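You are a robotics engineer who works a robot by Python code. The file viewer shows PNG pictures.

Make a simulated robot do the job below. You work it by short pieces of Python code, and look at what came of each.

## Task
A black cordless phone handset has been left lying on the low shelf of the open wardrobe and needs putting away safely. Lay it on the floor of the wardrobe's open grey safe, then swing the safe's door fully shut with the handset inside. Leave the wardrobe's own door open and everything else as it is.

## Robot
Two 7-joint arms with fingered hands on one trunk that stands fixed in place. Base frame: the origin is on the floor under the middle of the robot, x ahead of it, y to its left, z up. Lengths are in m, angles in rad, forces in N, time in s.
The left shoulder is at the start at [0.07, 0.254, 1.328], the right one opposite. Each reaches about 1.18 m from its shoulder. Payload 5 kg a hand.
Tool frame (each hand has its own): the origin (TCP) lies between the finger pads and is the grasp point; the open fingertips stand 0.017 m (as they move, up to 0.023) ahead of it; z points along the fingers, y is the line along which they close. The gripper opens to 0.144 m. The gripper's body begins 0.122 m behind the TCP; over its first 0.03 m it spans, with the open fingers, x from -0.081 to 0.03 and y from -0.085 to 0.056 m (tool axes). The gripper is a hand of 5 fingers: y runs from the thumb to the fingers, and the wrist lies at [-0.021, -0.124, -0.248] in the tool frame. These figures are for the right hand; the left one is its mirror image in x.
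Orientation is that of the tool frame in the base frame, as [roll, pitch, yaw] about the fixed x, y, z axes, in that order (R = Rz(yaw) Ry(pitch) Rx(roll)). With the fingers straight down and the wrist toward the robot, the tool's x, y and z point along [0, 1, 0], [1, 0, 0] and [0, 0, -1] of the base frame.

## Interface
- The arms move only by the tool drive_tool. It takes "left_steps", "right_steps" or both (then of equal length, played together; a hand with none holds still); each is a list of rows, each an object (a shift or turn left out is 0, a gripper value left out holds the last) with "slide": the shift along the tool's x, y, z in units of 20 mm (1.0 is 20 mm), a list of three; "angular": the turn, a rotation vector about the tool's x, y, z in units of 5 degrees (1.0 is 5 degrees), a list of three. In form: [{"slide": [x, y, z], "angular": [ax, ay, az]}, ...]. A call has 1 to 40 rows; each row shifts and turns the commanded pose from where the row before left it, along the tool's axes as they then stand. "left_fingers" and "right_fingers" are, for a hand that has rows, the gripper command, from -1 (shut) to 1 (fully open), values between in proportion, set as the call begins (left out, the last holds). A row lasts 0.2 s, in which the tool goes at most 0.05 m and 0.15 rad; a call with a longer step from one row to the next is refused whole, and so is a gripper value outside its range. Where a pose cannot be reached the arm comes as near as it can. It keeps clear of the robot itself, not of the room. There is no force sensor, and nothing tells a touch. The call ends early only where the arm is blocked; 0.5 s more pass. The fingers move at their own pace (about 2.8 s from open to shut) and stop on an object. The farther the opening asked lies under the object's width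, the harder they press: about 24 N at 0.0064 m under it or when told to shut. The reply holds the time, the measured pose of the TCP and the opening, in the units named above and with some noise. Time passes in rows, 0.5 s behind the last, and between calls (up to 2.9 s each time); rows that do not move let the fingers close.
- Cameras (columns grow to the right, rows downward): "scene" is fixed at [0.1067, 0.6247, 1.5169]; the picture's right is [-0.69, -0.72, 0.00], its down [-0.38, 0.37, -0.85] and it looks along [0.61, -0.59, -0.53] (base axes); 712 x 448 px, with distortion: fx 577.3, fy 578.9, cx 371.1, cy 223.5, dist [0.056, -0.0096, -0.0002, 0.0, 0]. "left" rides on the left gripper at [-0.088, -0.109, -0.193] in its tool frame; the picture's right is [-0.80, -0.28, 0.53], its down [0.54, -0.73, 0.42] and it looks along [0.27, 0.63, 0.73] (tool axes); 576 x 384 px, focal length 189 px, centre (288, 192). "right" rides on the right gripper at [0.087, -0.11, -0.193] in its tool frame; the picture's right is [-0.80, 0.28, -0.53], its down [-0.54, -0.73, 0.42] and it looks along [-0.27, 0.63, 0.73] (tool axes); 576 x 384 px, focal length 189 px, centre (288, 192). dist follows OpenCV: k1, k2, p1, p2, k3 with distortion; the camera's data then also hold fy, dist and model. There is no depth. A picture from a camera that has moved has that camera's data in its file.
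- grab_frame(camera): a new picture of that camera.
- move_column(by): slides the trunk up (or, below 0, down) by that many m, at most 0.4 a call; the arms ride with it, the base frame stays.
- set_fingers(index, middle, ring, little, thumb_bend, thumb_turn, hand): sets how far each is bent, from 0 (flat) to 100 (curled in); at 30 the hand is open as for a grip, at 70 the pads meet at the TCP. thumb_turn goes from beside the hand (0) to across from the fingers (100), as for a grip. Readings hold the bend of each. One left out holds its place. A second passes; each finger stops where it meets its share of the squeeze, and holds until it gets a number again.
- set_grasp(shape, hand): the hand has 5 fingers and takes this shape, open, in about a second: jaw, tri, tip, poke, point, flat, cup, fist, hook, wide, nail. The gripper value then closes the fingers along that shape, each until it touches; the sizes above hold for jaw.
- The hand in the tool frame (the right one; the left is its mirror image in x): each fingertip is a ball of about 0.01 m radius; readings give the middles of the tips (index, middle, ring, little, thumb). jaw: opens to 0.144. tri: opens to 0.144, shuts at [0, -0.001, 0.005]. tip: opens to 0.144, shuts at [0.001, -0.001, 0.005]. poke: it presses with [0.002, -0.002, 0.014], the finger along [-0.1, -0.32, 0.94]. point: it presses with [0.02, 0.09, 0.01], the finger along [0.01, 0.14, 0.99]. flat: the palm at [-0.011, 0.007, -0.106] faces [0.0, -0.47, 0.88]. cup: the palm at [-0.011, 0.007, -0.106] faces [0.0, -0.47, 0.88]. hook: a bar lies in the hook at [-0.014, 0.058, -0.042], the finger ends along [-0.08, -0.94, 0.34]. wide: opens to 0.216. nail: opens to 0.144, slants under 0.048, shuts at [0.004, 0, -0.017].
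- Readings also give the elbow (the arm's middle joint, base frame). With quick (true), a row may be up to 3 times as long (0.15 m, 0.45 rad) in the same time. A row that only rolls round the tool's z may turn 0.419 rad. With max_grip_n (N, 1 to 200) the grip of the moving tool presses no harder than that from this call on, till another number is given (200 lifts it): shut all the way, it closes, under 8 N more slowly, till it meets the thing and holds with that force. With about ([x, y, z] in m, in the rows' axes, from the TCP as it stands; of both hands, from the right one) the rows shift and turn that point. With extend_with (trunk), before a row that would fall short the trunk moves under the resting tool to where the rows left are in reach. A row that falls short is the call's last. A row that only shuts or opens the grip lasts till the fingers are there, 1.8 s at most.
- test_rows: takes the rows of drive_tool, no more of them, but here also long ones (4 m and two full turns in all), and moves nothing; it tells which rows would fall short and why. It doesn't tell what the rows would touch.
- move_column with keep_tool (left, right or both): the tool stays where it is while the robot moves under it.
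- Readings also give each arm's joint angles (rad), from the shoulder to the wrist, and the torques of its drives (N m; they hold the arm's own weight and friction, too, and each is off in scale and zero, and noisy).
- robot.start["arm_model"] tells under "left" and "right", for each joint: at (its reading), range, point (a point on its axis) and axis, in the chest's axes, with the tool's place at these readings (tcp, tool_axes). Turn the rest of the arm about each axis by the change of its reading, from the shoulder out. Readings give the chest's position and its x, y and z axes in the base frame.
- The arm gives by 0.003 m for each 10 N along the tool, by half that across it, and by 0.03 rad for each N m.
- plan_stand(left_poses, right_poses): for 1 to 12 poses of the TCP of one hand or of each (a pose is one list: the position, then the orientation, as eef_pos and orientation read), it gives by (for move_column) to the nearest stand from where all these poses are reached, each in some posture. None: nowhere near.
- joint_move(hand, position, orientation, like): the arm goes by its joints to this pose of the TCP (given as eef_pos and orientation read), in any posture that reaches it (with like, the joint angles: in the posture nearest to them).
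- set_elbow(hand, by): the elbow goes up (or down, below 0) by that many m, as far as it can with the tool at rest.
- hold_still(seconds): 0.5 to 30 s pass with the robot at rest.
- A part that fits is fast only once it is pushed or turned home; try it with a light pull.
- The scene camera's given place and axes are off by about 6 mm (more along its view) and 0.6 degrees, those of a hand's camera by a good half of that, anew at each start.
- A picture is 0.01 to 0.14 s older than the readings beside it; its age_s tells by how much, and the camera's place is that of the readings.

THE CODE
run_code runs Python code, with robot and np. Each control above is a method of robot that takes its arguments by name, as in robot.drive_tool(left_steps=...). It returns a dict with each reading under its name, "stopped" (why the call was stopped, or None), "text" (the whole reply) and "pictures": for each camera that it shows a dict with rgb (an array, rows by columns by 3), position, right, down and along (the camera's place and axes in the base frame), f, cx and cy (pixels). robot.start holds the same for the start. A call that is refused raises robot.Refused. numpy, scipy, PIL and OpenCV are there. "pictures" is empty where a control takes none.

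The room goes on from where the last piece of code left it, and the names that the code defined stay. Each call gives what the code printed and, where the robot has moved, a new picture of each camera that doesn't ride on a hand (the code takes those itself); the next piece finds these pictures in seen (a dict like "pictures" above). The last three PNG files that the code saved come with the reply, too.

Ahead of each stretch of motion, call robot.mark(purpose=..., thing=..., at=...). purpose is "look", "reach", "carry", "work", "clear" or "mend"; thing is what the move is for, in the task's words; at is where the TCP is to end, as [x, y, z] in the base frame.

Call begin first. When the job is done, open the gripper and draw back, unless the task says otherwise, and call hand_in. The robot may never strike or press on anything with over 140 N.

Request:
begin()

```text
The code runs in /workdir/runs/start0.
clock: 0.0
left_eef_pos: [0.6762, 0.4909, 1.2823]
left_orientation: [3.14, 0.002, 1.572]
left_width: 0.1436
left_shape: jaw
left_bend: [30.0, 30.0, 30.0, 30.0, 30.0, 97.0]
left_fingertips: [[-0.0095, 0.0809, 0.0049], [0.0162, 0.0822, 0.0059], [0.0386, 0.0826, 0.0001], [0.0612, 0.0797, -0.0263], [0.0001, -0.0825, 0.0029]]
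left_joint angles: [0.929, 0.935, -0.127, 1.918, 1.03, -1.939, 0.374]
left_joint torques: [33.15, 14.97, 15.87, 4.14, -0.88, 2.01, -0.09]
left_elbow: [0.3134, 0.6247, 1.1895]
right_eef_pos: [0.8094, -0.521, 1.1948]
right_orientation: [-3.14, 0.001, 1.571]
right_width: 0.1436
right_shape: jaw
right_bend: [30.0, 30.0, 30.0, 30.0, 30.0, 97.0]
right_fingertips: [[0.0088, 0.0813, 0.0057], [-0.015, 0.0819, 0.006], [-0.0393, 0.0823, -0.0003], [-0.0614, 0.0798, -0.0264], [-0.0002, -0.0822, 0.0033]]
right_joint angles: [0.99, 0.937, -0.407, 1.569, 0.981, -1.574, 0.239]
right_joint torques: [40.32, 15.89, 15.33, 8.36, -0.45, 1.73, 0.19]
right_elbow: [0.3315, -0.6261, 1.1961]
trunk travel left (down, up): [-0.425, 0.515]
chest position: [0.0055, 0.0059, 1.3306]
chest axes: [[1.0, 0.0001, -0.0039], [-0.0002, 1.0, -0.006], [0.0039, 0.006, 1.0]]
at 0 s; pictures: scene
```

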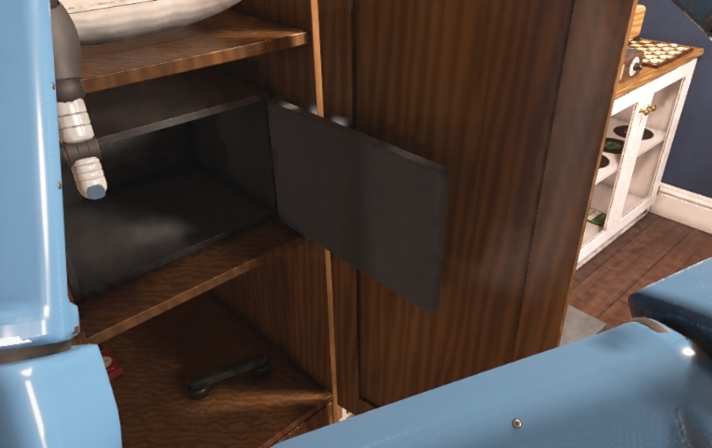

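```python
from PIL import Image
import json
print(robot.start.keys())
print(robot.start['arm_model'])
P={}
for c in ['scene','left','right']:
    r=robot.grab_frame(camera=c)
    p=r['pictures'][c]; P[c]=p
    print(c,{k:v for k,v in p.items() if k!='rgb'})
    im=Image.fromarray(p['rgb']); im=im.resize((im.width*2,im.height*2),Image.LANCZOS); im.save(c+'0.png')
```

```text
dict_keys(['stopped', 'text', 'clock', 'left_eef_pos', 'left_orientation', 'left_width', 'left_shape', 'left_bend', 'left_fingertips', 'left_joint angles', 'left_joint torques', 'left_elbow', 'right_eef_pos', 'right_orientation', 'right_width', 'right_shape', 'right_bend', 'right_fingertips', 'right_joint angles', 'right_joint torques', 'right_elbow', 'trunk travel left (down, up)', 'chest position', 'chest axes', 'pictures', 'arm_model'])
{'left': {'at': [0.92817, 0.93532, -0.12828, 1.91777, 1.03027, -1.93836, 0.37402], 'range': [[-1.15192, 2.96706], [-0.40143, 2.56563], [-2.56563, 2.56563], [0.03491, 2.51327], [-2.86234, 2.86234], [-2.00713, 2.00713], [-3.00197, 3.00197]], 'point': [[0.0649, 0.1637, -0.0015], [0.0649, 0.2457, -0.001], [0.1318, 0.359, -0.05], [0.3116, 0.6206, -0.1385], [0.4006, 0.5979, -0.0294], [0.5392, 0.4951, 0.2084], [0.5726, 0.4956, 0.1647]], 'axis': [[0.0, -1.0, -0.006], [0.5962, -0.0048, 0.8028], [-0.4765, -0.8069, 0.349], [0.5646, -0.5852, -0.5821], [-0.4718, 0.3499, -0.8093], [-0.2901, -0.9284, -0.2322], [-0.6074, -0.0089, 0.7943]], 'slides': [False, False, False, False, False, False, False], 'tcp': [0.6652, 0.4766, -0.0392], 'tool_axes': [[-0.0001, 0.9999, 0.0111], [1.0, 0.0, 0.007], [0.007, 0.0111, -0.9999]]}, 'right': {'at': [0.9889, 0.93637, -0.40753, 1.56957, 0.98122, -1.57481, 0.23894], 'range': [[-1.15192, 2.96706], [-0.40143, 2.56563], [-2.56563, 2.56563], [0.03491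, 2.51327], [-2.86234, 2.86234], [-2.00713, 2.00713], [-3.00197, 3.00197]], 'point': [[0.0649, -0.1797, -0.0035], [0.0649, -0.2617, -0.004], [0.1346, -0.3745, -0.0502], [0.3242, -0.6296, -0.1369], [0.4481, -0.626, -0.0661], [0.6741, -0.5583, 0.1088], [0.7075, -0.5579, 0.0651]], 'axis': [[0.0, -1.0, -0.006], [-0.5464, 0.005, -0.8375], [0.4964, -0.8035, -0.3287], [-0.4028, -0.5486, 0.7327], [0.7696, 0.2304, 0.5955], [0.1879, -0.9731, 0.1337], [0.6072, 0.0081, -0.7945]], 'slides': [False, False, False, False, False, False, False], 'tcp': [0.8001, -0.5345, -0.1383], 'tool_axes': [[0.0001, 0.9999, 0.0103], [1.0, -0.0002, 0.0068], [0.0068, 0.0103, -0.9999]]}}
scene {'position': array([0.1067, 0.6247, 1.5169]), 'right': array([-0.6929, -0.721 ,  0.    ]), 'down': array([-0.3838,  0.3688, -0.8466]), 'along': array([ 0.6104, -0.5866, -0.5323]), 'f': 577.3, 'cx': 371.1, 'cy': 223.5, 'fy': 578.9, 'dist': array([ 0.056 , -0.0096, -0.0002,  0.    ,  0.    ]), 'model': 'radial', 'age_s': 0.105}
left {'position': array([0.566 , 0.4037, 1.4774]), 'right': array([-0.2838, -0.7975, -0.5325]), 'down': array([-0.7267,  0.5412, -0.4233]), 'along': array([ 0.6257,  0.2668, -0.733 ]), 'f': 188.8, 'cx': 288.0, 'cy': 192.0, 'age_s': 0.107}
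right {'position': array([ 0.6998, -0.4343,  1.3873]), 'right': array([ 0.284 , -0.7954,  0.5355]), 'down': array([-0.7261, -0.5431, -0.4217]), 'along': array([ 0.6262, -0.2691, -0.7318]), 'f': 188.8, 'cx': 288.0, 'cy': 192.0, 'age_s': 0.102}
at 0 s; pictures: scene0.png, left0.png, right0.png
```

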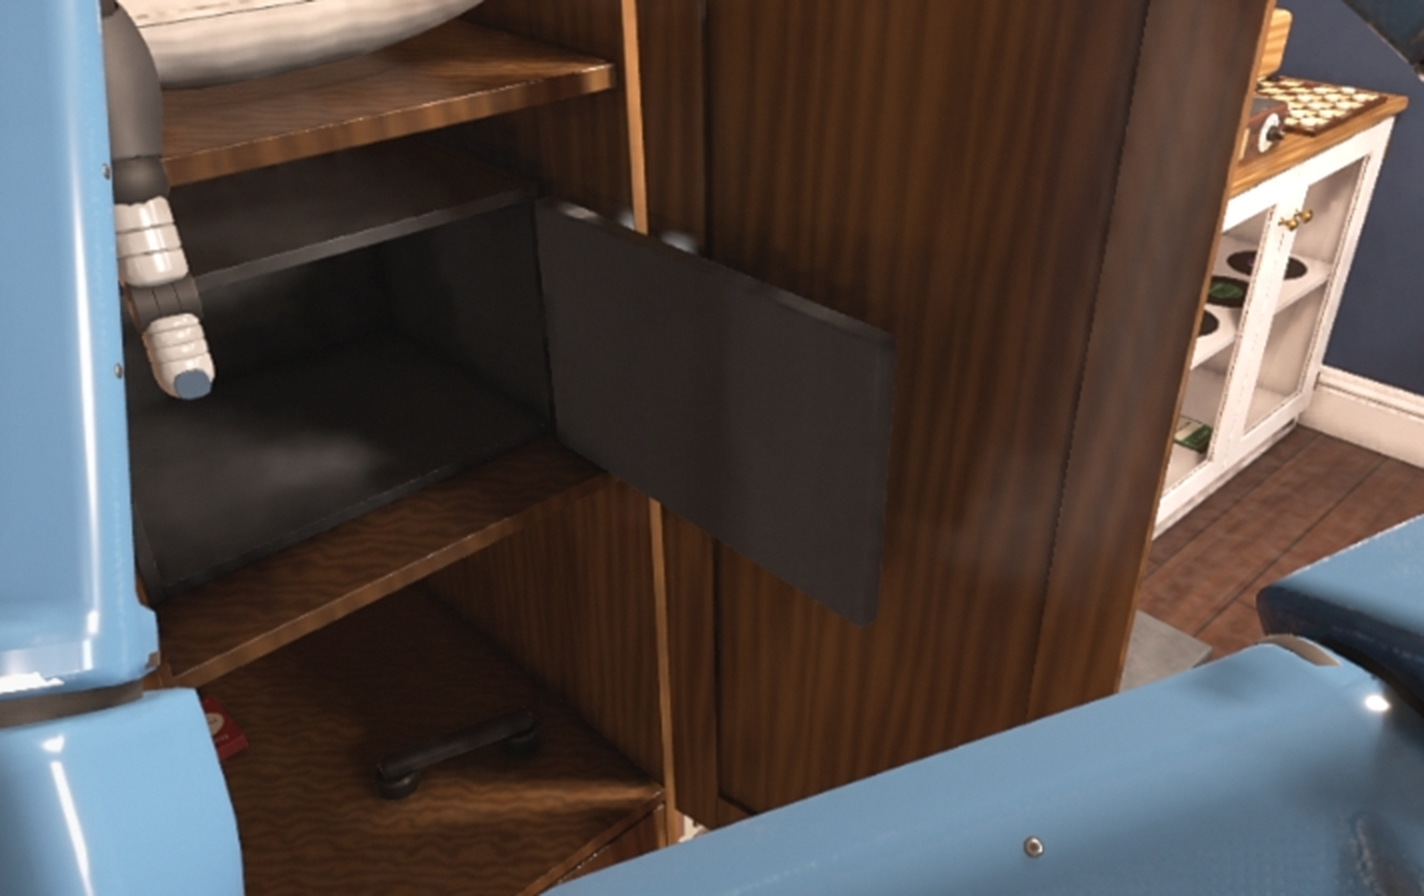

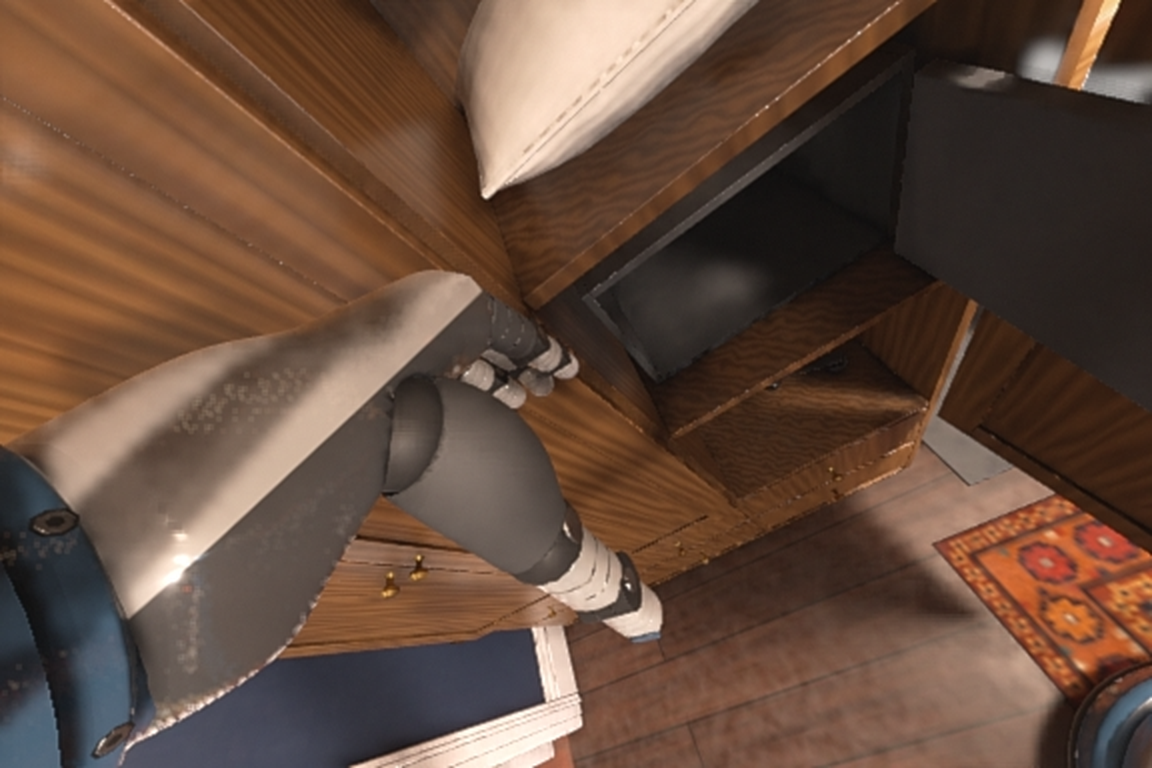

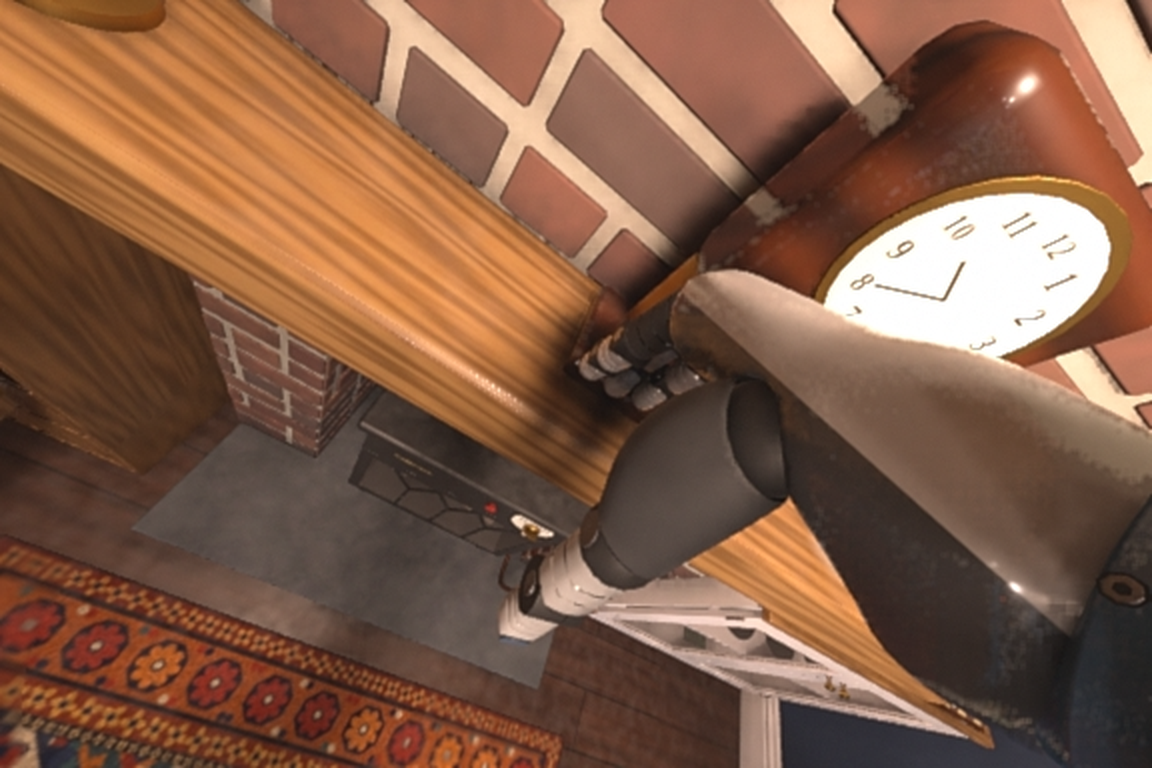

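```python
import cv2
from PIL import ImageDraw
def zoom(p,box,s,name,gamma=0.55,grid=20):
    a=p['rgb'] if isinstance(p,dict) else p
    x0,y0,x1,y1=box
    a=(255*(a[y0:y1,x0:x1]/255.)**gamma).astype(np.uint8)
    im=Image.fromarray(a).resize(((x1-x0)*s,(y1-y0)*s),Image.BICUBIC)
    d=ImageDraw.Draw(im)
    if grid:
        for x in range((x0//grid+1)*grid,x1,grid):
            X=(x-x0+0.5)*s; d.line([(X,0),(X,8)],fill=(0,255,0)); d.text((X+2,8),str(x),fill=(0,255,0))
            for y in range((y0//grid+1)*grid,y1,grid):
                Y=(y-y0+0.5)*s; d.ellipse([X-1,Y-1,X+1,Y+1],fill=(0,255,0))
        for y in range((y0//grid+1)*grid,y1,grid):
            Y=(y-y0+0.5)*s; d.line([(0,Y),(8,Y)],fill=(0,255,0)); d.text((10,Y-4),str(y),fill=(0,255,0))
    im.save(name)
def avg(c,n=6):
    fr=[robot.grab_frame(camera=c)['pictures'][c] for i in range(n)]
    p=dict(fr[-1]); p['rgb']=np.mean([f['rgb'].astype(float) for f in fr],0).round().astype(np.uint8)
    for k in ['position','right','down','along']:
        p[k]=np.mean([f[k] for f in fr],0)
    return p
S0=avg('scene'); L0=avg('left'); R0=avg('right')
zoom(S0,(40,0,480,230),3,'a.png')
zoom(S0,(40,220,480,448),3,'b.png')
zoom(L0,(240,0,576,290),4,'c.png')
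```

```text
at 0 s; pictures: a.png, b.png, c.png
```

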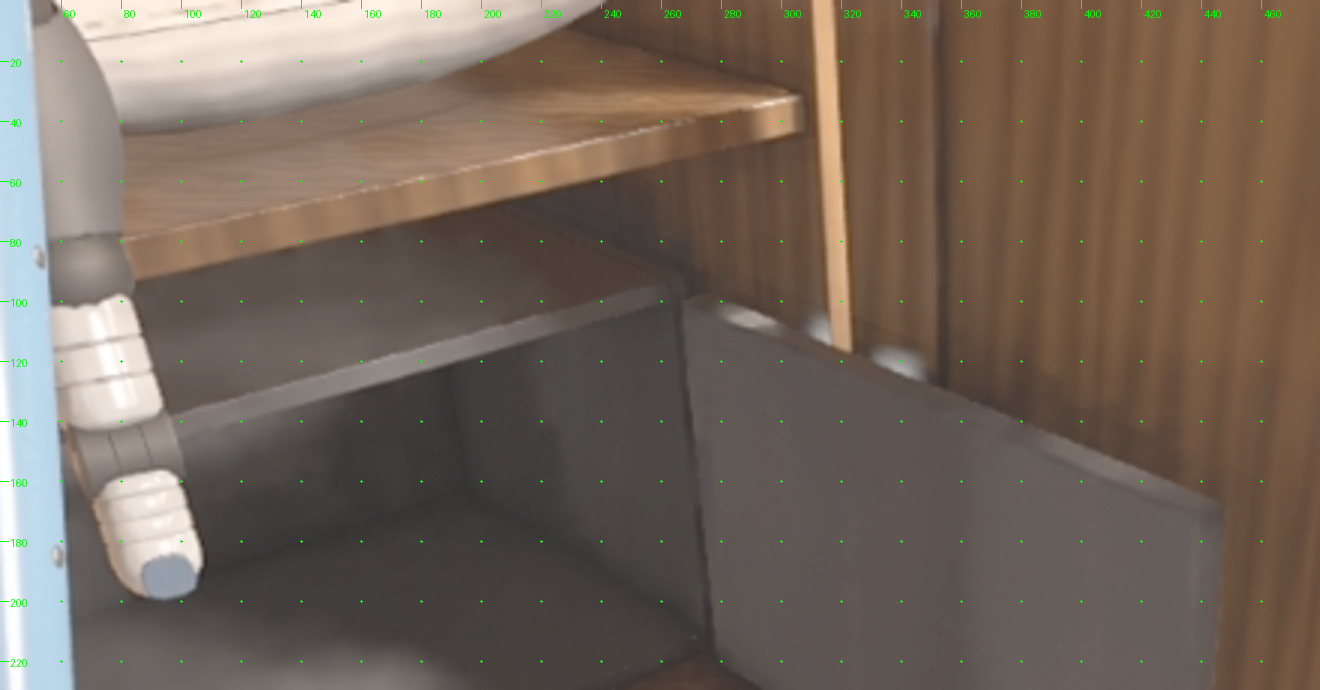

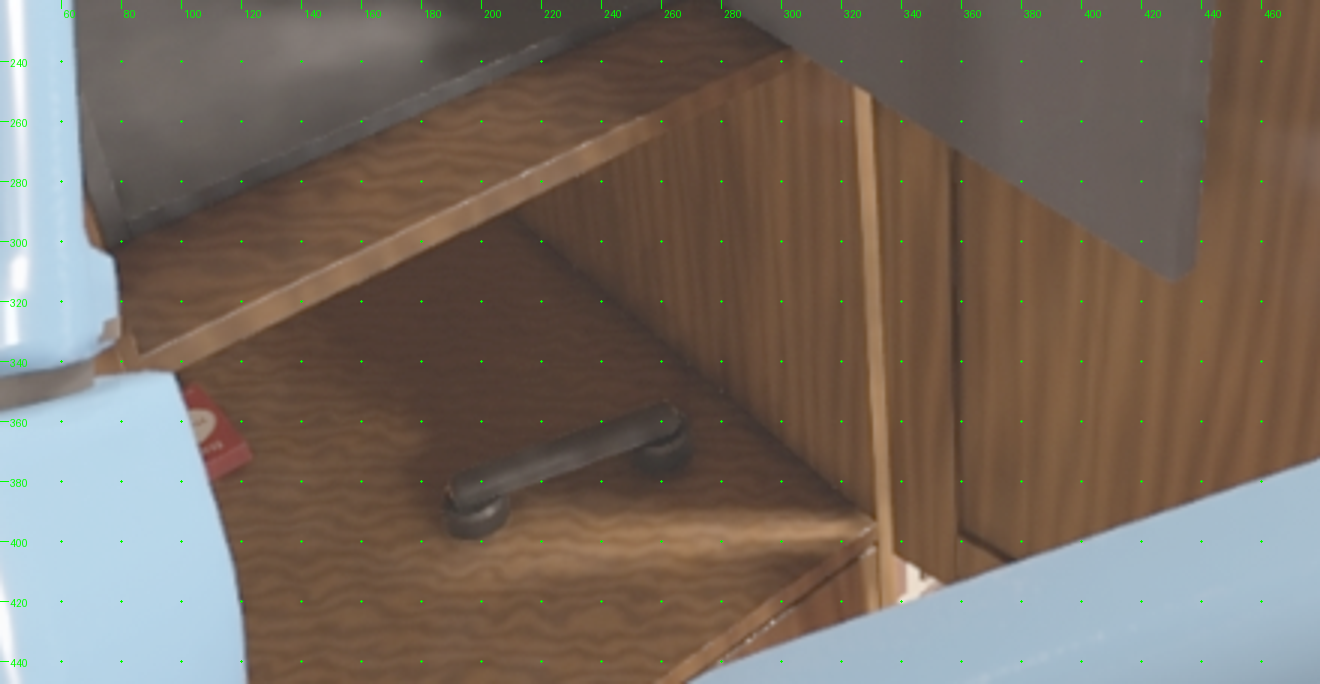

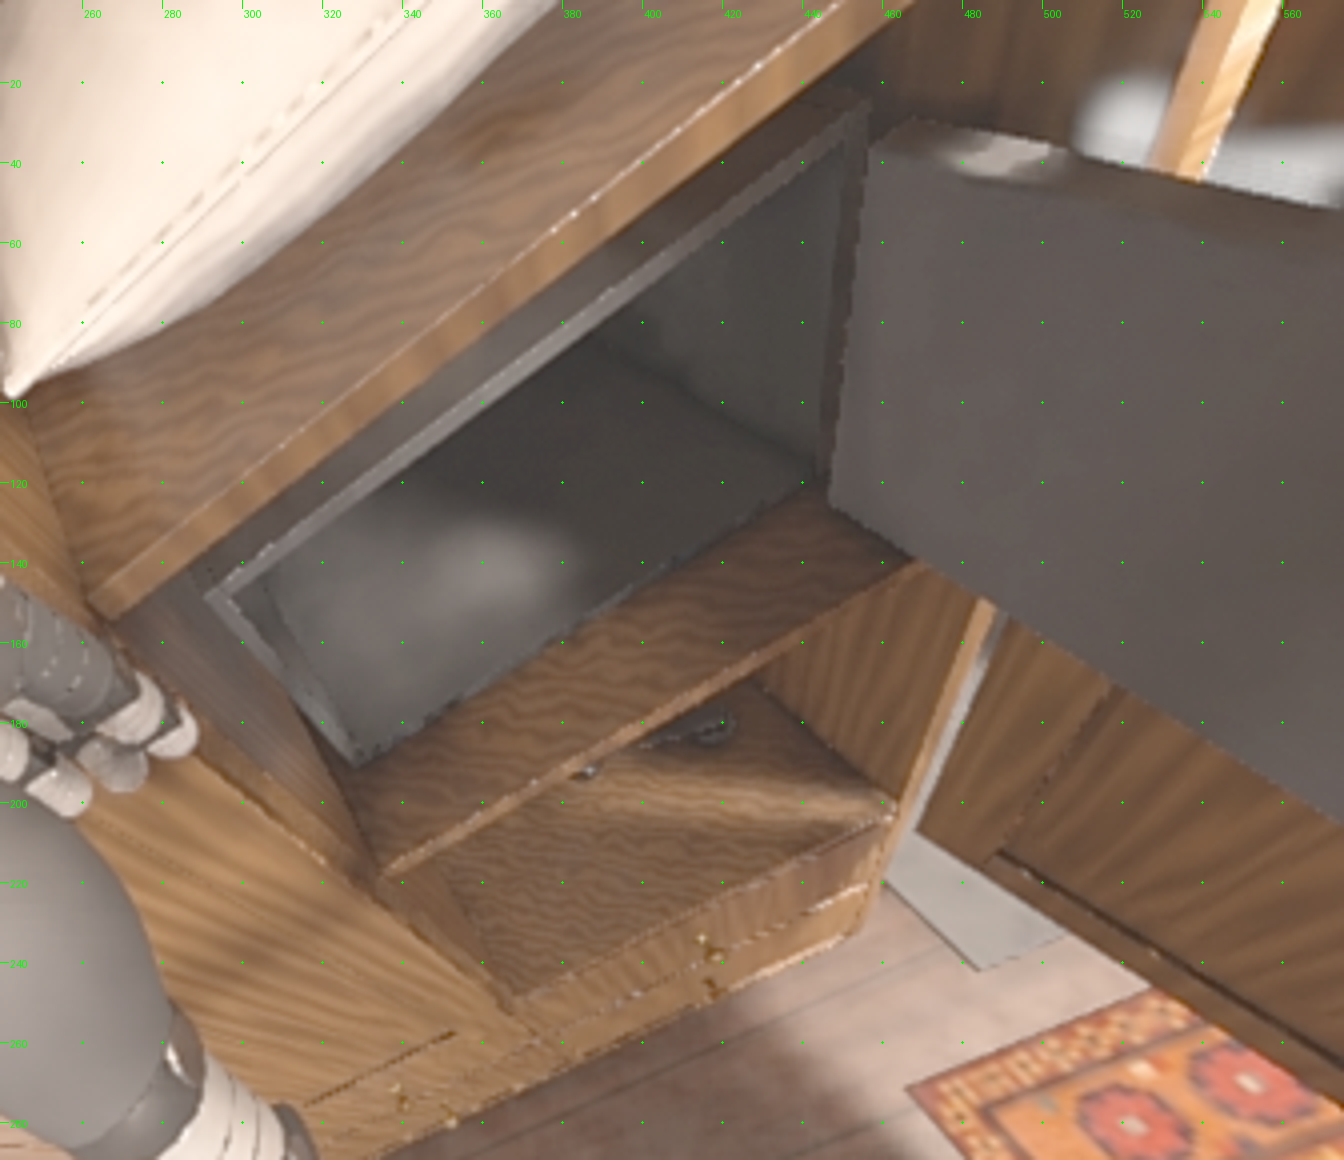

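```python
def ray(p,u,v):
    fy=p.get('fy',p['f'])
    if 'dist' in p:
        K=np.array([[p['f'],0,p['cx']],[0,fy,p['cy']],[0,0,1.]])
        x,y=cv2.undistortPoints(np.array([[[u,v]]],float),K,np.array(p['dist'],float))[0,0]
    else:
        x,y=(u-p['cx'])/p['f'],(v-p['cy'])/fy
    d=x*p['right']+y*p['down']+p['along']
    return np.array(p['position']),d/np.linalg.norm(d)
def proj(p,X):
    X=np.atleast_2d(X)-p['position']
    z=X@p['along']; x=X@p['right']/z; y=X@p['down']/z
    if 'dist' in p:
        k1,k2,p1,p2,k3=p['dist']; r2=x*x+y*y; f=1+k1*r2+k2*r2*r2
        x,y=x*f+2*p1*x*y+p2*(r2+2*x*x),y*f+p1*(r2+2*y*y)+2*p2*x*y
    return np.stack([p['cx']+p['f']*x,p['cy']+p.get('fy',p['f'])*y],1)
def tri(*obs):
    A=np.zeros((3,3));b=np.zeros(3);R=[]
    for p,u,v in obs:
        o,d=ray(p,u,v);M=np.eye(3)-np.outer(d,d);A+=M;b+=M@o;R.append((o,M))
    X=np.linalg.solve(A,b)
    return X.round(4),[round(float(np.linalg.norm(M@(X-o))),4) for o,M in R]
def plane(p,u,v,ax,val):
    o,d=ray(p,u,v);return (o+d*(val-o[ax])/d[ax]).round(4)
pts={'safe top right outer':((267,92),(457,24)),
'door top hinge inner':((267,100),(457,37)),
'door bottom hinge inner':((278,220),(447,125.5)),
'safe bottom left outer':((75,303),(328.5,191.5)),
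'safe inner floor right front':((273,211),(443,117)),
'mid shelf left front':((86,339),(334.5,218)),
'low shelf right front':((331,394),(463,202)),
'handset right ear':((260,370),(417,180)),
'handset left ear':((198,392),(386,192)),
}
for k,(a,b) in pts.items(): print(k,tri((S0,*a),(L0,*b)))
```

```text
safe top right outer (array([0.9323, 0.0758, 1.1764]), [0.0056, 0.0056])
door top hinge inner (array([0.9072, 0.0948, 1.1727]), [0.0046, 0.0046])
door bottom hinge inner (array([0.9037, 0.0979, 0.9368]), [0.0058, 0.0058])
safe bottom left outer (array([0.9368, 0.4663, 0.9251]), [0.0012, 0.0012])
safe inner floor right front (array([0.9323, 0.0877, 0.9406]), [0.0066, 0.0066])
mid shelf left front (array([0.8343, 0.4888, 0.9341]), [0.0002, 0.0002])
low shelf right front (array([0.8234, 0.057 , 0.4906]), [0.004, 0.004])
handset right ear (array([1.0251, 0.1116, 0.4553]), [0.0068, 0.0068])
handset left ear (array([1.0379, 0.266 , 0.4884]), [0.0072, 0.0072])
at 0 s; pictures: none, as the robot has not moved
```

```python
print('mid shelf front top edge')
for uv in [(86,339),(160,302),(256,258),(303,235)]: print('S',uv,plane(S0,*uv,2,0.93))
for uv in [(334.5,218),(400,178),(467,140)]: print('L',uv,plane(L0,*uv,2,0.93))
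print('safe front bottom edge')
for uv in [(75,303),(160,265),(258,224)]: print('S',uv,plane(S0,*uv,2,0.93))
for uv in [(328.5,191.5),(400,148),(443,121)]: print('L',uv,plane(L0,*uv,2,0.93))
print('safe floor back right',plane(S0,195,165,2,0.94))
print('safe floor back',plane(S0,108,190,2,0.94))
print('safe top edge')
for uv in [(95,138),(180,115),(262,93)]: print('S',uv,plane(S0,*uv,0,0.925))
for uv in [(291,148),(380,81),(457,24)]: print('L',uv,plane(L0,*uv,0,0.925))
print('safe top inner')
for uv in [(99,145),(180,122),(262,100)]: print('S',uv,plane(S0,*uv,0,0.925))
for uv in [(296,149),(380,87),(450,37)]: print('L',uv,plane(L0,*uv,0,0.925))
print('upper shelf')
for uv in [(80,80),(306,32),(307,43)]: print('S',uv,plane(S0,*uv,0,0.83))
for uv in [(262,150),(450,0),(268,154)]: print('L',uv,plane(L0,*uv,0,0.83))
print('door bottom')
for uv in [(278,220),(350,266),(430,314),(437,310)]: print('S',uv,plane(S0,*uv,2,0.935))
for uv in [(447,125.5),(520,171),(575,205)]: print('L',uv,plane(L0,*uv,2,0.935))
print('door top')
for uv in [(267,100),(440,170),(446,167)]: print('S',uv,plane(S0,*uv,2,1.172))
print('low shelf')
for uv in [(331,394),(258,447),(210,292),(280,350)]: print('S',uv,plane(S0,*uv,2,0.48))
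for uv in [(463,202),(367,249),(430,170),(350,217)]: print('L',uv,plane(L0,*uv,2,0.48))
print('handset')
for uv in [(260,370),(198,392),(120,370)]: print('S',uv,plane(S0,*uv,2,0.49))
print('wardrobe door bottom'); print(tri((S0,337,404),(L0,468,207)))
for uv in [(468,207),(575,275)]: print('L',uv,plane(L0,*uv,2,0.48))
zoom(S0,(170,335,290,415),10,'a.png',grid=10)
zoom(R0,(0,60,200,300),5,'b.png')
```

```text
mid shelf front top edge
S (86, 339) [0.8392 0.4877 0.93  ]
S (160, 302) [0.8425 0.3745 0.93  ]
S (256, 258) [0.8374 0.2004 0.93  ]
S (303, 235) [0.8383 0.0964 0.93  ]
L (334.5, 218) [0.8364 0.4897 0.93  ]
L (400, 178) [0.841  0.2711 0.93  ]
L (467, 140) [0.8378 0.0921 0.93  ]
safe front bottom edge
S (75, 303) [0.9311 0.4685 0.93  ]
S (160, 265) [0.9333 0.3289 0.93  ]
S (258, 224) [0.9276 0.1344 0.93  ]
L (328.5, 191.5) [0.9327 0.4647 0.93  ]
L (400, 148) [0.927  0.2122 0.93  ]
L (443, 121) [0.9266 0.0835 0.93  ]
safe floor back right [1.2149 0.1024 0.94  ]
safe floor back [1.2329 0.2876 0.94  ]
safe top edge
S (95, 138) [0.925  0.3776 1.1801]
S (180, 115) [0.925  0.2482 1.1795]
S (262, 93) [0.925  0.0965 1.178 ]
L (291, 148) [0.925  0.4618 1.1855]
L (380, 81) [0.925  0.231  1.1855]
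L (457, 24) [0.925  0.0763 1.1837]
safe top inner
S (99, 145) [0.925  0.375  1.1686]
S (180, 122) [0.925  0.2504 1.1687]
S (262, 100) [0.925  0.098  1.1661]
L (296, 149) [0.925  0.4543 1.1737]
L (380, 87) [0.925  0.2335 1.1726]
L (450, 37) [0.925  0.0876 1.1684]
upper shelf
S (80, 80) [0.83   0.4046 1.292 ]
S (306, 32) [0.83   0.0676 1.2911]
S (307, 43) [0.83   0.067  1.2746]
L (262, 150) [0.83   0.4856 1.2968]
L (450, 0) [0.83   0.1758 1.2986]
L (268, 154) [0.83   0.4835 1.2827]
door bottom
S (278, 220) [0.9062 0.1029 0.935 ]
S (350, 266) [0.7014 0.1028 0.935 ]
S (430, 314) [0.527 0.097 0.935]
S (437, 310) [0.5257 0.0824 0.935 ]
L (447, 125.5) [0.9037 0.0909 0.935 ]
L (520, 171) [0.7108 0.0907 0.935 ]
L (575, 205) [0.6158 0.0902 0.935 ]
door top
S (267, 100) [0.9054 0.1007 1.172 ]
S (440, 170) [0.5344 0.0881 1.172 ]
S (446, 167) [0.5346 0.0757 1.172 ]
low shelf
S (331, 394) [0.8318 0.0552 0.48  ]
S (258, 447) [0.8312 0.2544 0.48  ]
S (210, 292) [1.3497 0.062  0.48  ]
S (280, 350) [1.0267 0.0561 0.48  ]
L (463, 202) [0.8249 0.0493 0.48  ]
L (367, 249) [0.8307 0.4925 0.48  ]
L (430, 170) [1.0232 0.0393 0.48  ]
L (350, 217) [1.0174 0.4829 0.48  ]
handset
S (260, 370) [0.9972 0.1346 0.49  ]
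S (198, 392) [1.0398 0.2729 0.49  ]
S (120, 370) [1.2277 0.3694 0.49  ]
wardrobe door bottom
(array([0.8016, 0.0559, 0.4766]), [0.0062, 0.0062])
L (468, 207) [0.7988 0.0511 0.48  ]
L (575, 275) [ 0.4938 -0.0046  0.48  ]
at 0 s; pictures: a.png, b.png
```

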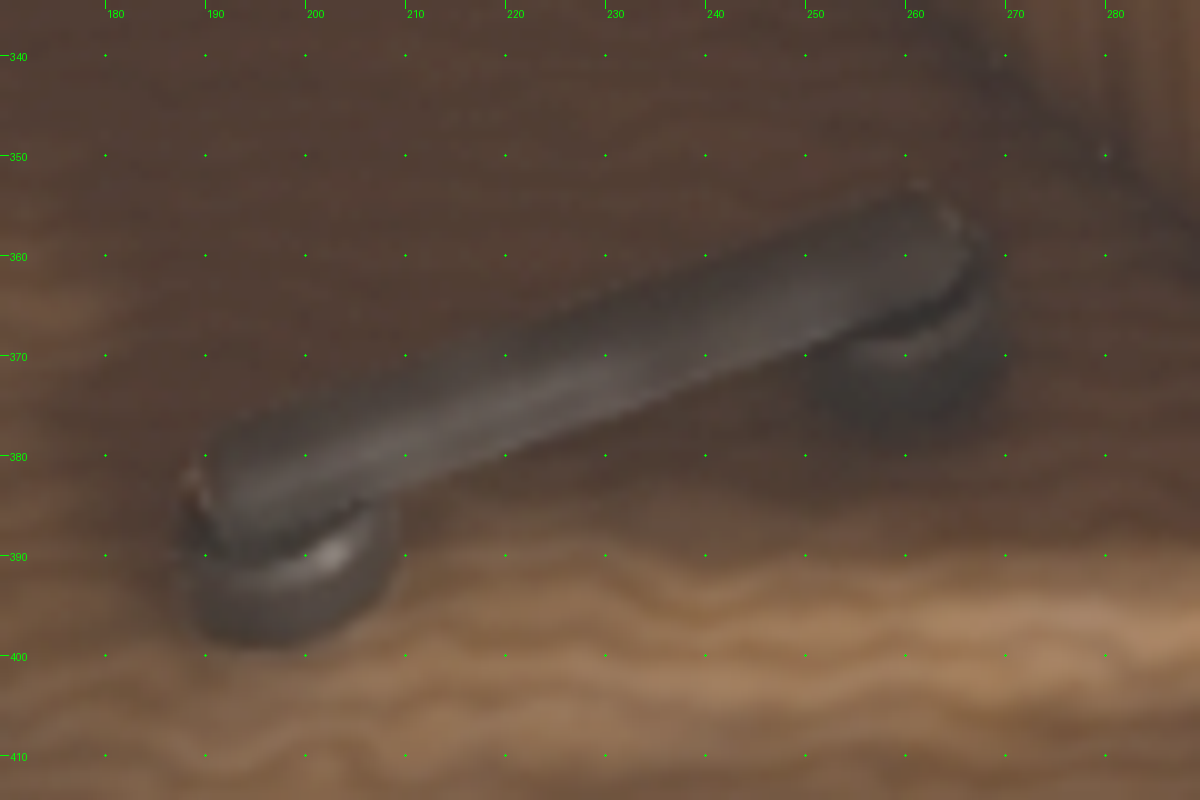

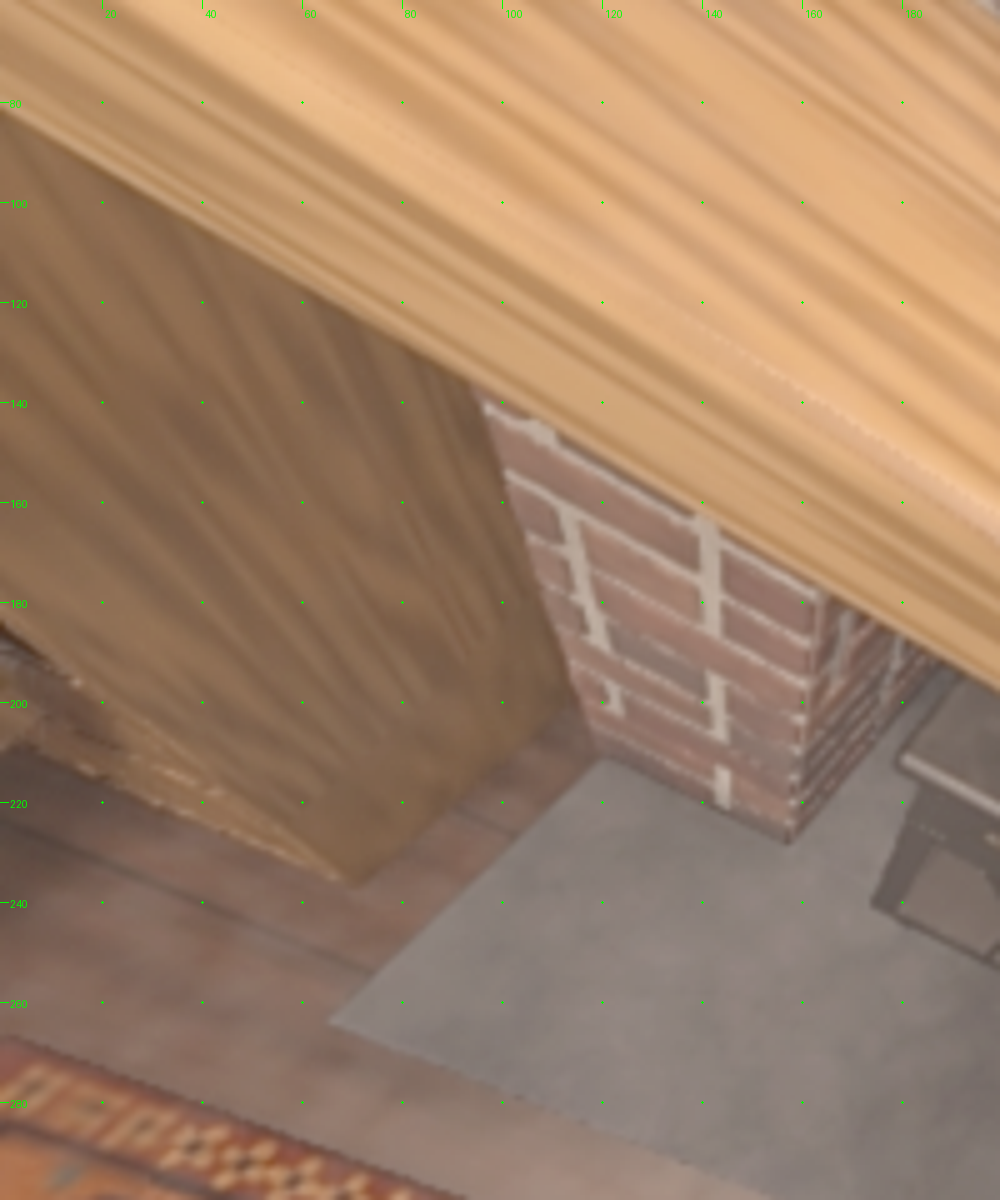

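```python
print('wardrobe floor corner',plane(R0,71,236,2,0), plane(R0,113,200,2,0))
print('hearth',plane(R0,65,264,2,0.0),plane(R0,120,211,2,0.02),plane(R0,157,228,2,0.02))
# mantel
for xw in [0.95,1.0,1.05,1.1]:
    print(xw,'mantel/wall junction',plane(R0,130,8,0,xw),plane(R0,290,135,0,xw))
for zm in [1.05,1.1,1.15]:
    print(zm,'front edge top',plane(R0,0,45,2,zm),plane(R0,150,133,2,zm),plane(R0,250,200,2,zm),'low',plane(R0,0,81,2,zm-0.05),plane(R0,250,225,2,zm-0.05),'far end',plane(R0,497,370,2,zm-0.05))
print('wardrobe door free edge')
for uv in [(637,0),(560,345),(592,200)]:
    o,d=ray(S0,*uv); print(uv,[ (o+d*(y-o[1])/d[1]).round(3) for y in (0.0,-0.02,-0.04)])
from scipy.spatial.transform import Rotation as Rot
AM=robot.start['arm_model']
def fk(q,side='left',chest=np.array([0.0055,0.0059,1.3306]),CA=np.array([[1.0,0.0001,-0.0039],[-0.0002,1.0,-0.006],[0.0039,0.006,1.0]])):
    m=AM[side];R=np.eye(3);t=np.zeros(3);pts=[]
    for i in range(7):
        p=np.array(m['point'][i]);a=np.array(m['axis'][i]);a=a/np.linalg.norm(a)
        pts.append(R@p+t)
        Ri=Rot.from_rotvec(a*(q[i]-m['at'][i])).as_matrix()
        t=R@(p-Ri@p)+t;R=R@Ri
    tcp=R@np.array(m['tcp'])+t; TA=R@np.array(m['tool_axes']).T
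    C=CA.T
    return chest+C@tcp,C@TA,np.array([chest+C@p for p in pts])
print(fk(robot.start['left_joint angles']))
print(fk(robot.start['right_joint angles'],'right'))
def Rt(th,yaw=0,roll=0):
    th=np.radians(th)
    R=np.array([[0,1,0],[np.cos(th),0,np.sin(th)],[np.sin(th),0,-np.cos(th)]]).T
    return Rot.from_euler('z',yaw,degrees=True).as_matrix()@R@Rot.from_euler('z',roll,degrees=True).as_matrix()
def pose(p,R): return [float(x) for x in p]+[float(x) for x in Rot.from_matrix(R).as_euler('xyz')]
for th in [25,35,45]:
    r=robot.plan_stand(left_poses=[pose([1.02,0.204,0.515],Rt(th,-17)),pose([1.04,0.28,0.98],Rt(th,0))])
    print(th,r['text'])
```

```text
wardrobe floor corner [0.8251 0.0633 0.    ] [1.0697 0.0613 0.    ]
hearth [ 0.7124 -0.0129  0.    ] [ 1.0282 -0.0145  0.02  ] [ 1.0356 -0.2273  0.02  ]
0.95 mantel/wall junction [ 0.95   -0.223   1.2118] [ 0.95   -0.4678  1.2107]
1.0 mantel/wall junction [ 1.     -0.1807  1.1767] [ 1.     -0.4745  1.1754]
1.05 mantel/wall junction [ 1.05   -0.1385  1.1416] [ 1.05   -0.4812  1.1401]
1.1 mantel/wall junction [ 1.1    -0.0963  1.1066] [ 1.1    -0.4879  1.1048]
1.05 front edge top [ 0.9094 -0.0564  1.05  ] [ 0.9194 -0.2703  1.05  ] [ 0.9115 -0.4862  1.05  ] low [ 0.8844 -0.0581  1.    ] [ 0.8873 -0.5208  1.    ] far end [ 0.8846 -1.6336  1.    ]
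1.1 front edge top [ 0.8783 -0.1125  1.1   ] [ 0.8869 -0.2946  1.1   ] [ 0.8802 -0.4785  1.1   ] low [ 0.8605 -0.1067  1.05  ] [ 0.8631 -0.5096  1.05  ] far end [ 0.8607 -1.4788  1.05  ]
1.15 front edge top [ 0.8473 -0.1685  1.15  ] [ 0.8543 -0.3189  1.15  ] [ 0.8488 -0.4708  1.15  ] low [ 0.8367 -0.1552  1.1   ] [ 0.8389 -0.4985  1.1   ] far end [ 0.8369 -1.324   1.1   ]
wardrobe door free edge
(637, 0) [array([0.369, 0.   , 1.391]), array([ 0.378, -0.02 ,  1.387]), array([ 0.386, -0.04 ,  1.383])]
(560, 345) [array([0.363, 0.   , 0.922]), array([ 0.372, -0.02 ,  0.903]), array([ 0.38 , -0.04 ,  0.884])]
(592, 200) [array([0.366, 0.   , 1.161]), array([ 0.374, -0.02 ,  1.15 ]), array([ 0.382, -0.04 ,  1.138])]
(array([0.67033296, 0.48248174, 1.28683766]), array([[-6.76696824e-04,  1.00002138e+00,  4.58951624e-03],
       [ 9.99968127e-01,  5.56002677e-04,  4.75845906e-03],
       [ 4.75598280e-03,  4.59333619e-03, -9.99989855e-01]]), array([[0.07036141, 0.16959749, 1.32786469],
       [0.07034695, 0.25160049, 1.32787269],
       [0.13710359, 0.36458652, 1.27796572],
       [0.31662292, 0.62563663, 1.18731991],
       [0.4058369 , 0.60367906, 1.296402  ],
       [0.54491647, 0.50248845, 1.53462416],
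       [0.57821126, 0.50272822, 1.4908405 ]]))
(array([ 0.80543017, -0.5300775 ,  1.19351114]), array([[ 0.00111568,  1.0000178 ,  0.00495912],
       [ 0.99996038, -0.00124444,  0.00446019],
       [ 0.00446502,  0.00495685, -0.99997952]]), array([[ 0.07042229, -0.17381451,  1.32792509],
       [ 0.07043675, -0.25581751,  1.32791709],
       [ 0.1399699 , -0.36894017,  1.28223767],
       [ 0.32923505, -0.62468085,  1.19663918],
       [ 0.45332927, -0.62079279,  1.26708601],
       [ 0.67986323, -0.55229957,  1.44098411],
       [ 0.71318291, -0.55219068,  1.39721987]]))
25 by: -0.4
35 by: -0.4
45 by: -0.4
at 0 s; pictures: scene
```

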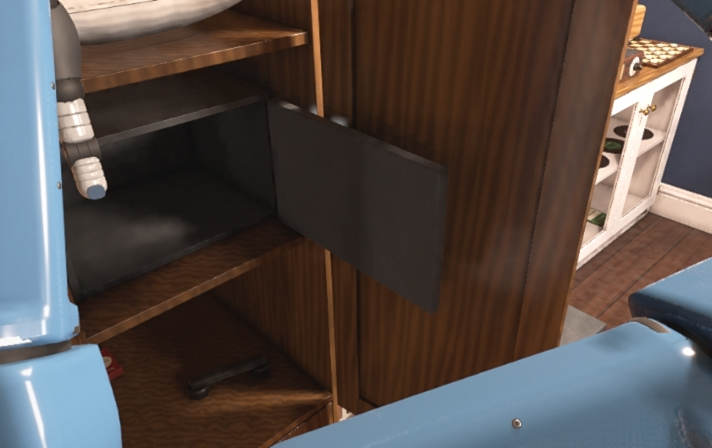

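```python
from scipy.interpolate import CubicSpline, PchipInterpolator
from scipy.spatial.transform import RotationSpline, Slerp
ST=dict(robot.start)
def upd(r):
    for k,v in r.items():
        if k!='pictures': ST[k]=v
    return r
def cur(side='left'):
    return np.array(ST[side+'_eef_pos'],float),Rot.from_euler('xyz',ST[side+'_orientation']).as_matrix()
def path(wps,v=0.04,w=0.11,n=None,ease=True):
    """smooth path through waypoints [(p,R)...]; returns list of poses incl. start"""
    Ps=np.array([p for p,R in wps],float);Rs=Rot.from_matrix([R for p,R in wps])
    seg=[max(np.linalg.norm(Ps[i+1]-Ps[i])/v,(Rs[i].inv()*Rs[i+1]).magnitude()/w,1e-3) for i in range(len(wps)-1)]
    s=np.r_[0,np.cumsum(seg)]
    fp=PchipInterpolator(s,Ps) if len(wps)>2 else (lambda t:Ps[0]+(Ps[1]-Ps[0])*t/s[-1])
    rv=(Rs[0].inv()*Rs).as_rotvec()
    fr=PchipInterpolator(s,rv) if len(wps)>2 else (lambda t:rv[1]*t/s[-1])
    if n is None: n=int(np.ceil(s[-1]))+(2 if ease else 0)
    wt=np.ones(n)
    if ease and n>=5: wt[[0,-1]]=0.33; wt[[1,-2]]=0.7
    elif ease and n>=3: wt[[0,-1]]=0.5
    ts=np.r_[0,np.cumsum(wt)]/wt.sum()*s[-1]
    return [(np.array(fp(t)),(Rs[0]*Rot.from_rotvec(fr(t))).as_matrix()) for t in ts]
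def rows(ps):
    out=[]
    for (p0,Ra),(p1,Rb) in zip(ps[:-1],ps[1:]):
        out.append({'slide':[float(x) for x in Ra.T@(p1-p0)/0.02],'angular':[float(x) for x in Rot.from_matrix(Ra.T@Rb).as_rotvec()/np.radians(5)]})
    return out
def grip(wd): return float(np.clip(wd/0.144*2-1,-1,1))
def show(r):
    upd(r)
    print('stopped',r.get('stopped'),'clock',r.get('clock'))
    for k in ['left_eef_pos','left_orientation','left_width','left_bend','left_fingertips','left_joint angles','left_joint torques','left_elbow','right_eef_pos','chest position']: print(' ',k,r.get(k))
def save(p,name,s=2,gamma=0.7):
    a=(255*(p['rgb']/255.)**gamma).astype(np.uint8)
    Image.fromarray(a).resize((a.shape[1]*s,a.shape[0]*s),Image.LANCZOS).save(name)
pl=path([cur(),([0.70,0.30,1.10],Rt(35,-17))],v=0.035,w=0.09)
pr0,Rr0=cur('right')
prr=path([(pr0,Rr0),(pr0+[-0.14,0,0],Rr0)],n=len(pl)-1)
print(len(pl))
print(robot.test_rows(left_steps=rows(pl),right_steps=rows(prr))['text'])
```

```text
11
every row is in reach
left fingertips at the last pose, as now bent (base frame): [[0.761, 0.27, 1.142], [0.769, 0.293, 1.142], [0.774, 0.316, 1.148], [0.764, 0.342, 1.167], [0.634, 0.318, 1.05]]
right fingertips at the last pose, as now bent (base frame): [[0.749, -0.514, 1.189], [0.75, -0.539, 1.188], [0.751, -0.562, 1.194], [0.748, -0.584, 1.22], [0.585, -0.523, 1.191]]
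at 0 s; pictures: scene
```

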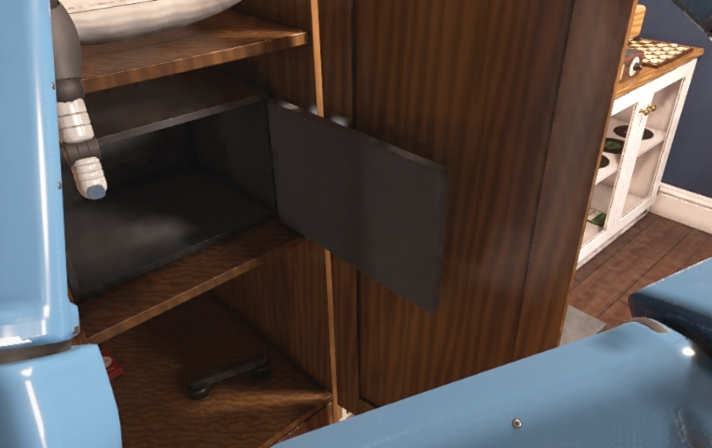

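```python
robot.mark(purpose='reach',thing='black cordless phone handset',at=[0.70,0.30,1.10])
show(robot.drive_tool(left_steps=rows(pl),right_steps=rows(prr),left_fingers=grip(0.07)))
S1=avg('scene',4);L1=avg('left',4);R1=avg('right',2)
save(S1,'a.png');save(L1,'b.png');save(R1,'c.png')
```

```text
stopped None clock 3.2
  left_eef_pos [0.6967, 0.2994, 1.1012]
  left_orientation [2.534, -0.006, 1.275]
  left_width 0.0695
  left_bend [51.0, 51.0, 50.0, 51.0, 51.0, 100.0]
  left_fingertips [[-0.0084, 0.0448, 0.0061], [0.0151, 0.0448, 0.0038], [0.0386, 0.0463, -0.0001], [0.0597, 0.0494, -0.017], [-0.0001, -0.0466, 0.0033]]
  left_joint angles [0.168, 0.787, -0.051, 2.316, 0.604, -0.984, 0.354]
  left_joint torques [23.45, 16.68, 16.91, 10.78, -1.07, 2.92, -0.11]
  left_elbow [0.1587, 0.5849, 1.0041]
  right_eef_pos [0.6695, -0.5229, 1.194]
  chest position [0.0031, 0.0082, 1.328]
at 3 s; pictures: scene, a.png, b.png, c.png
```

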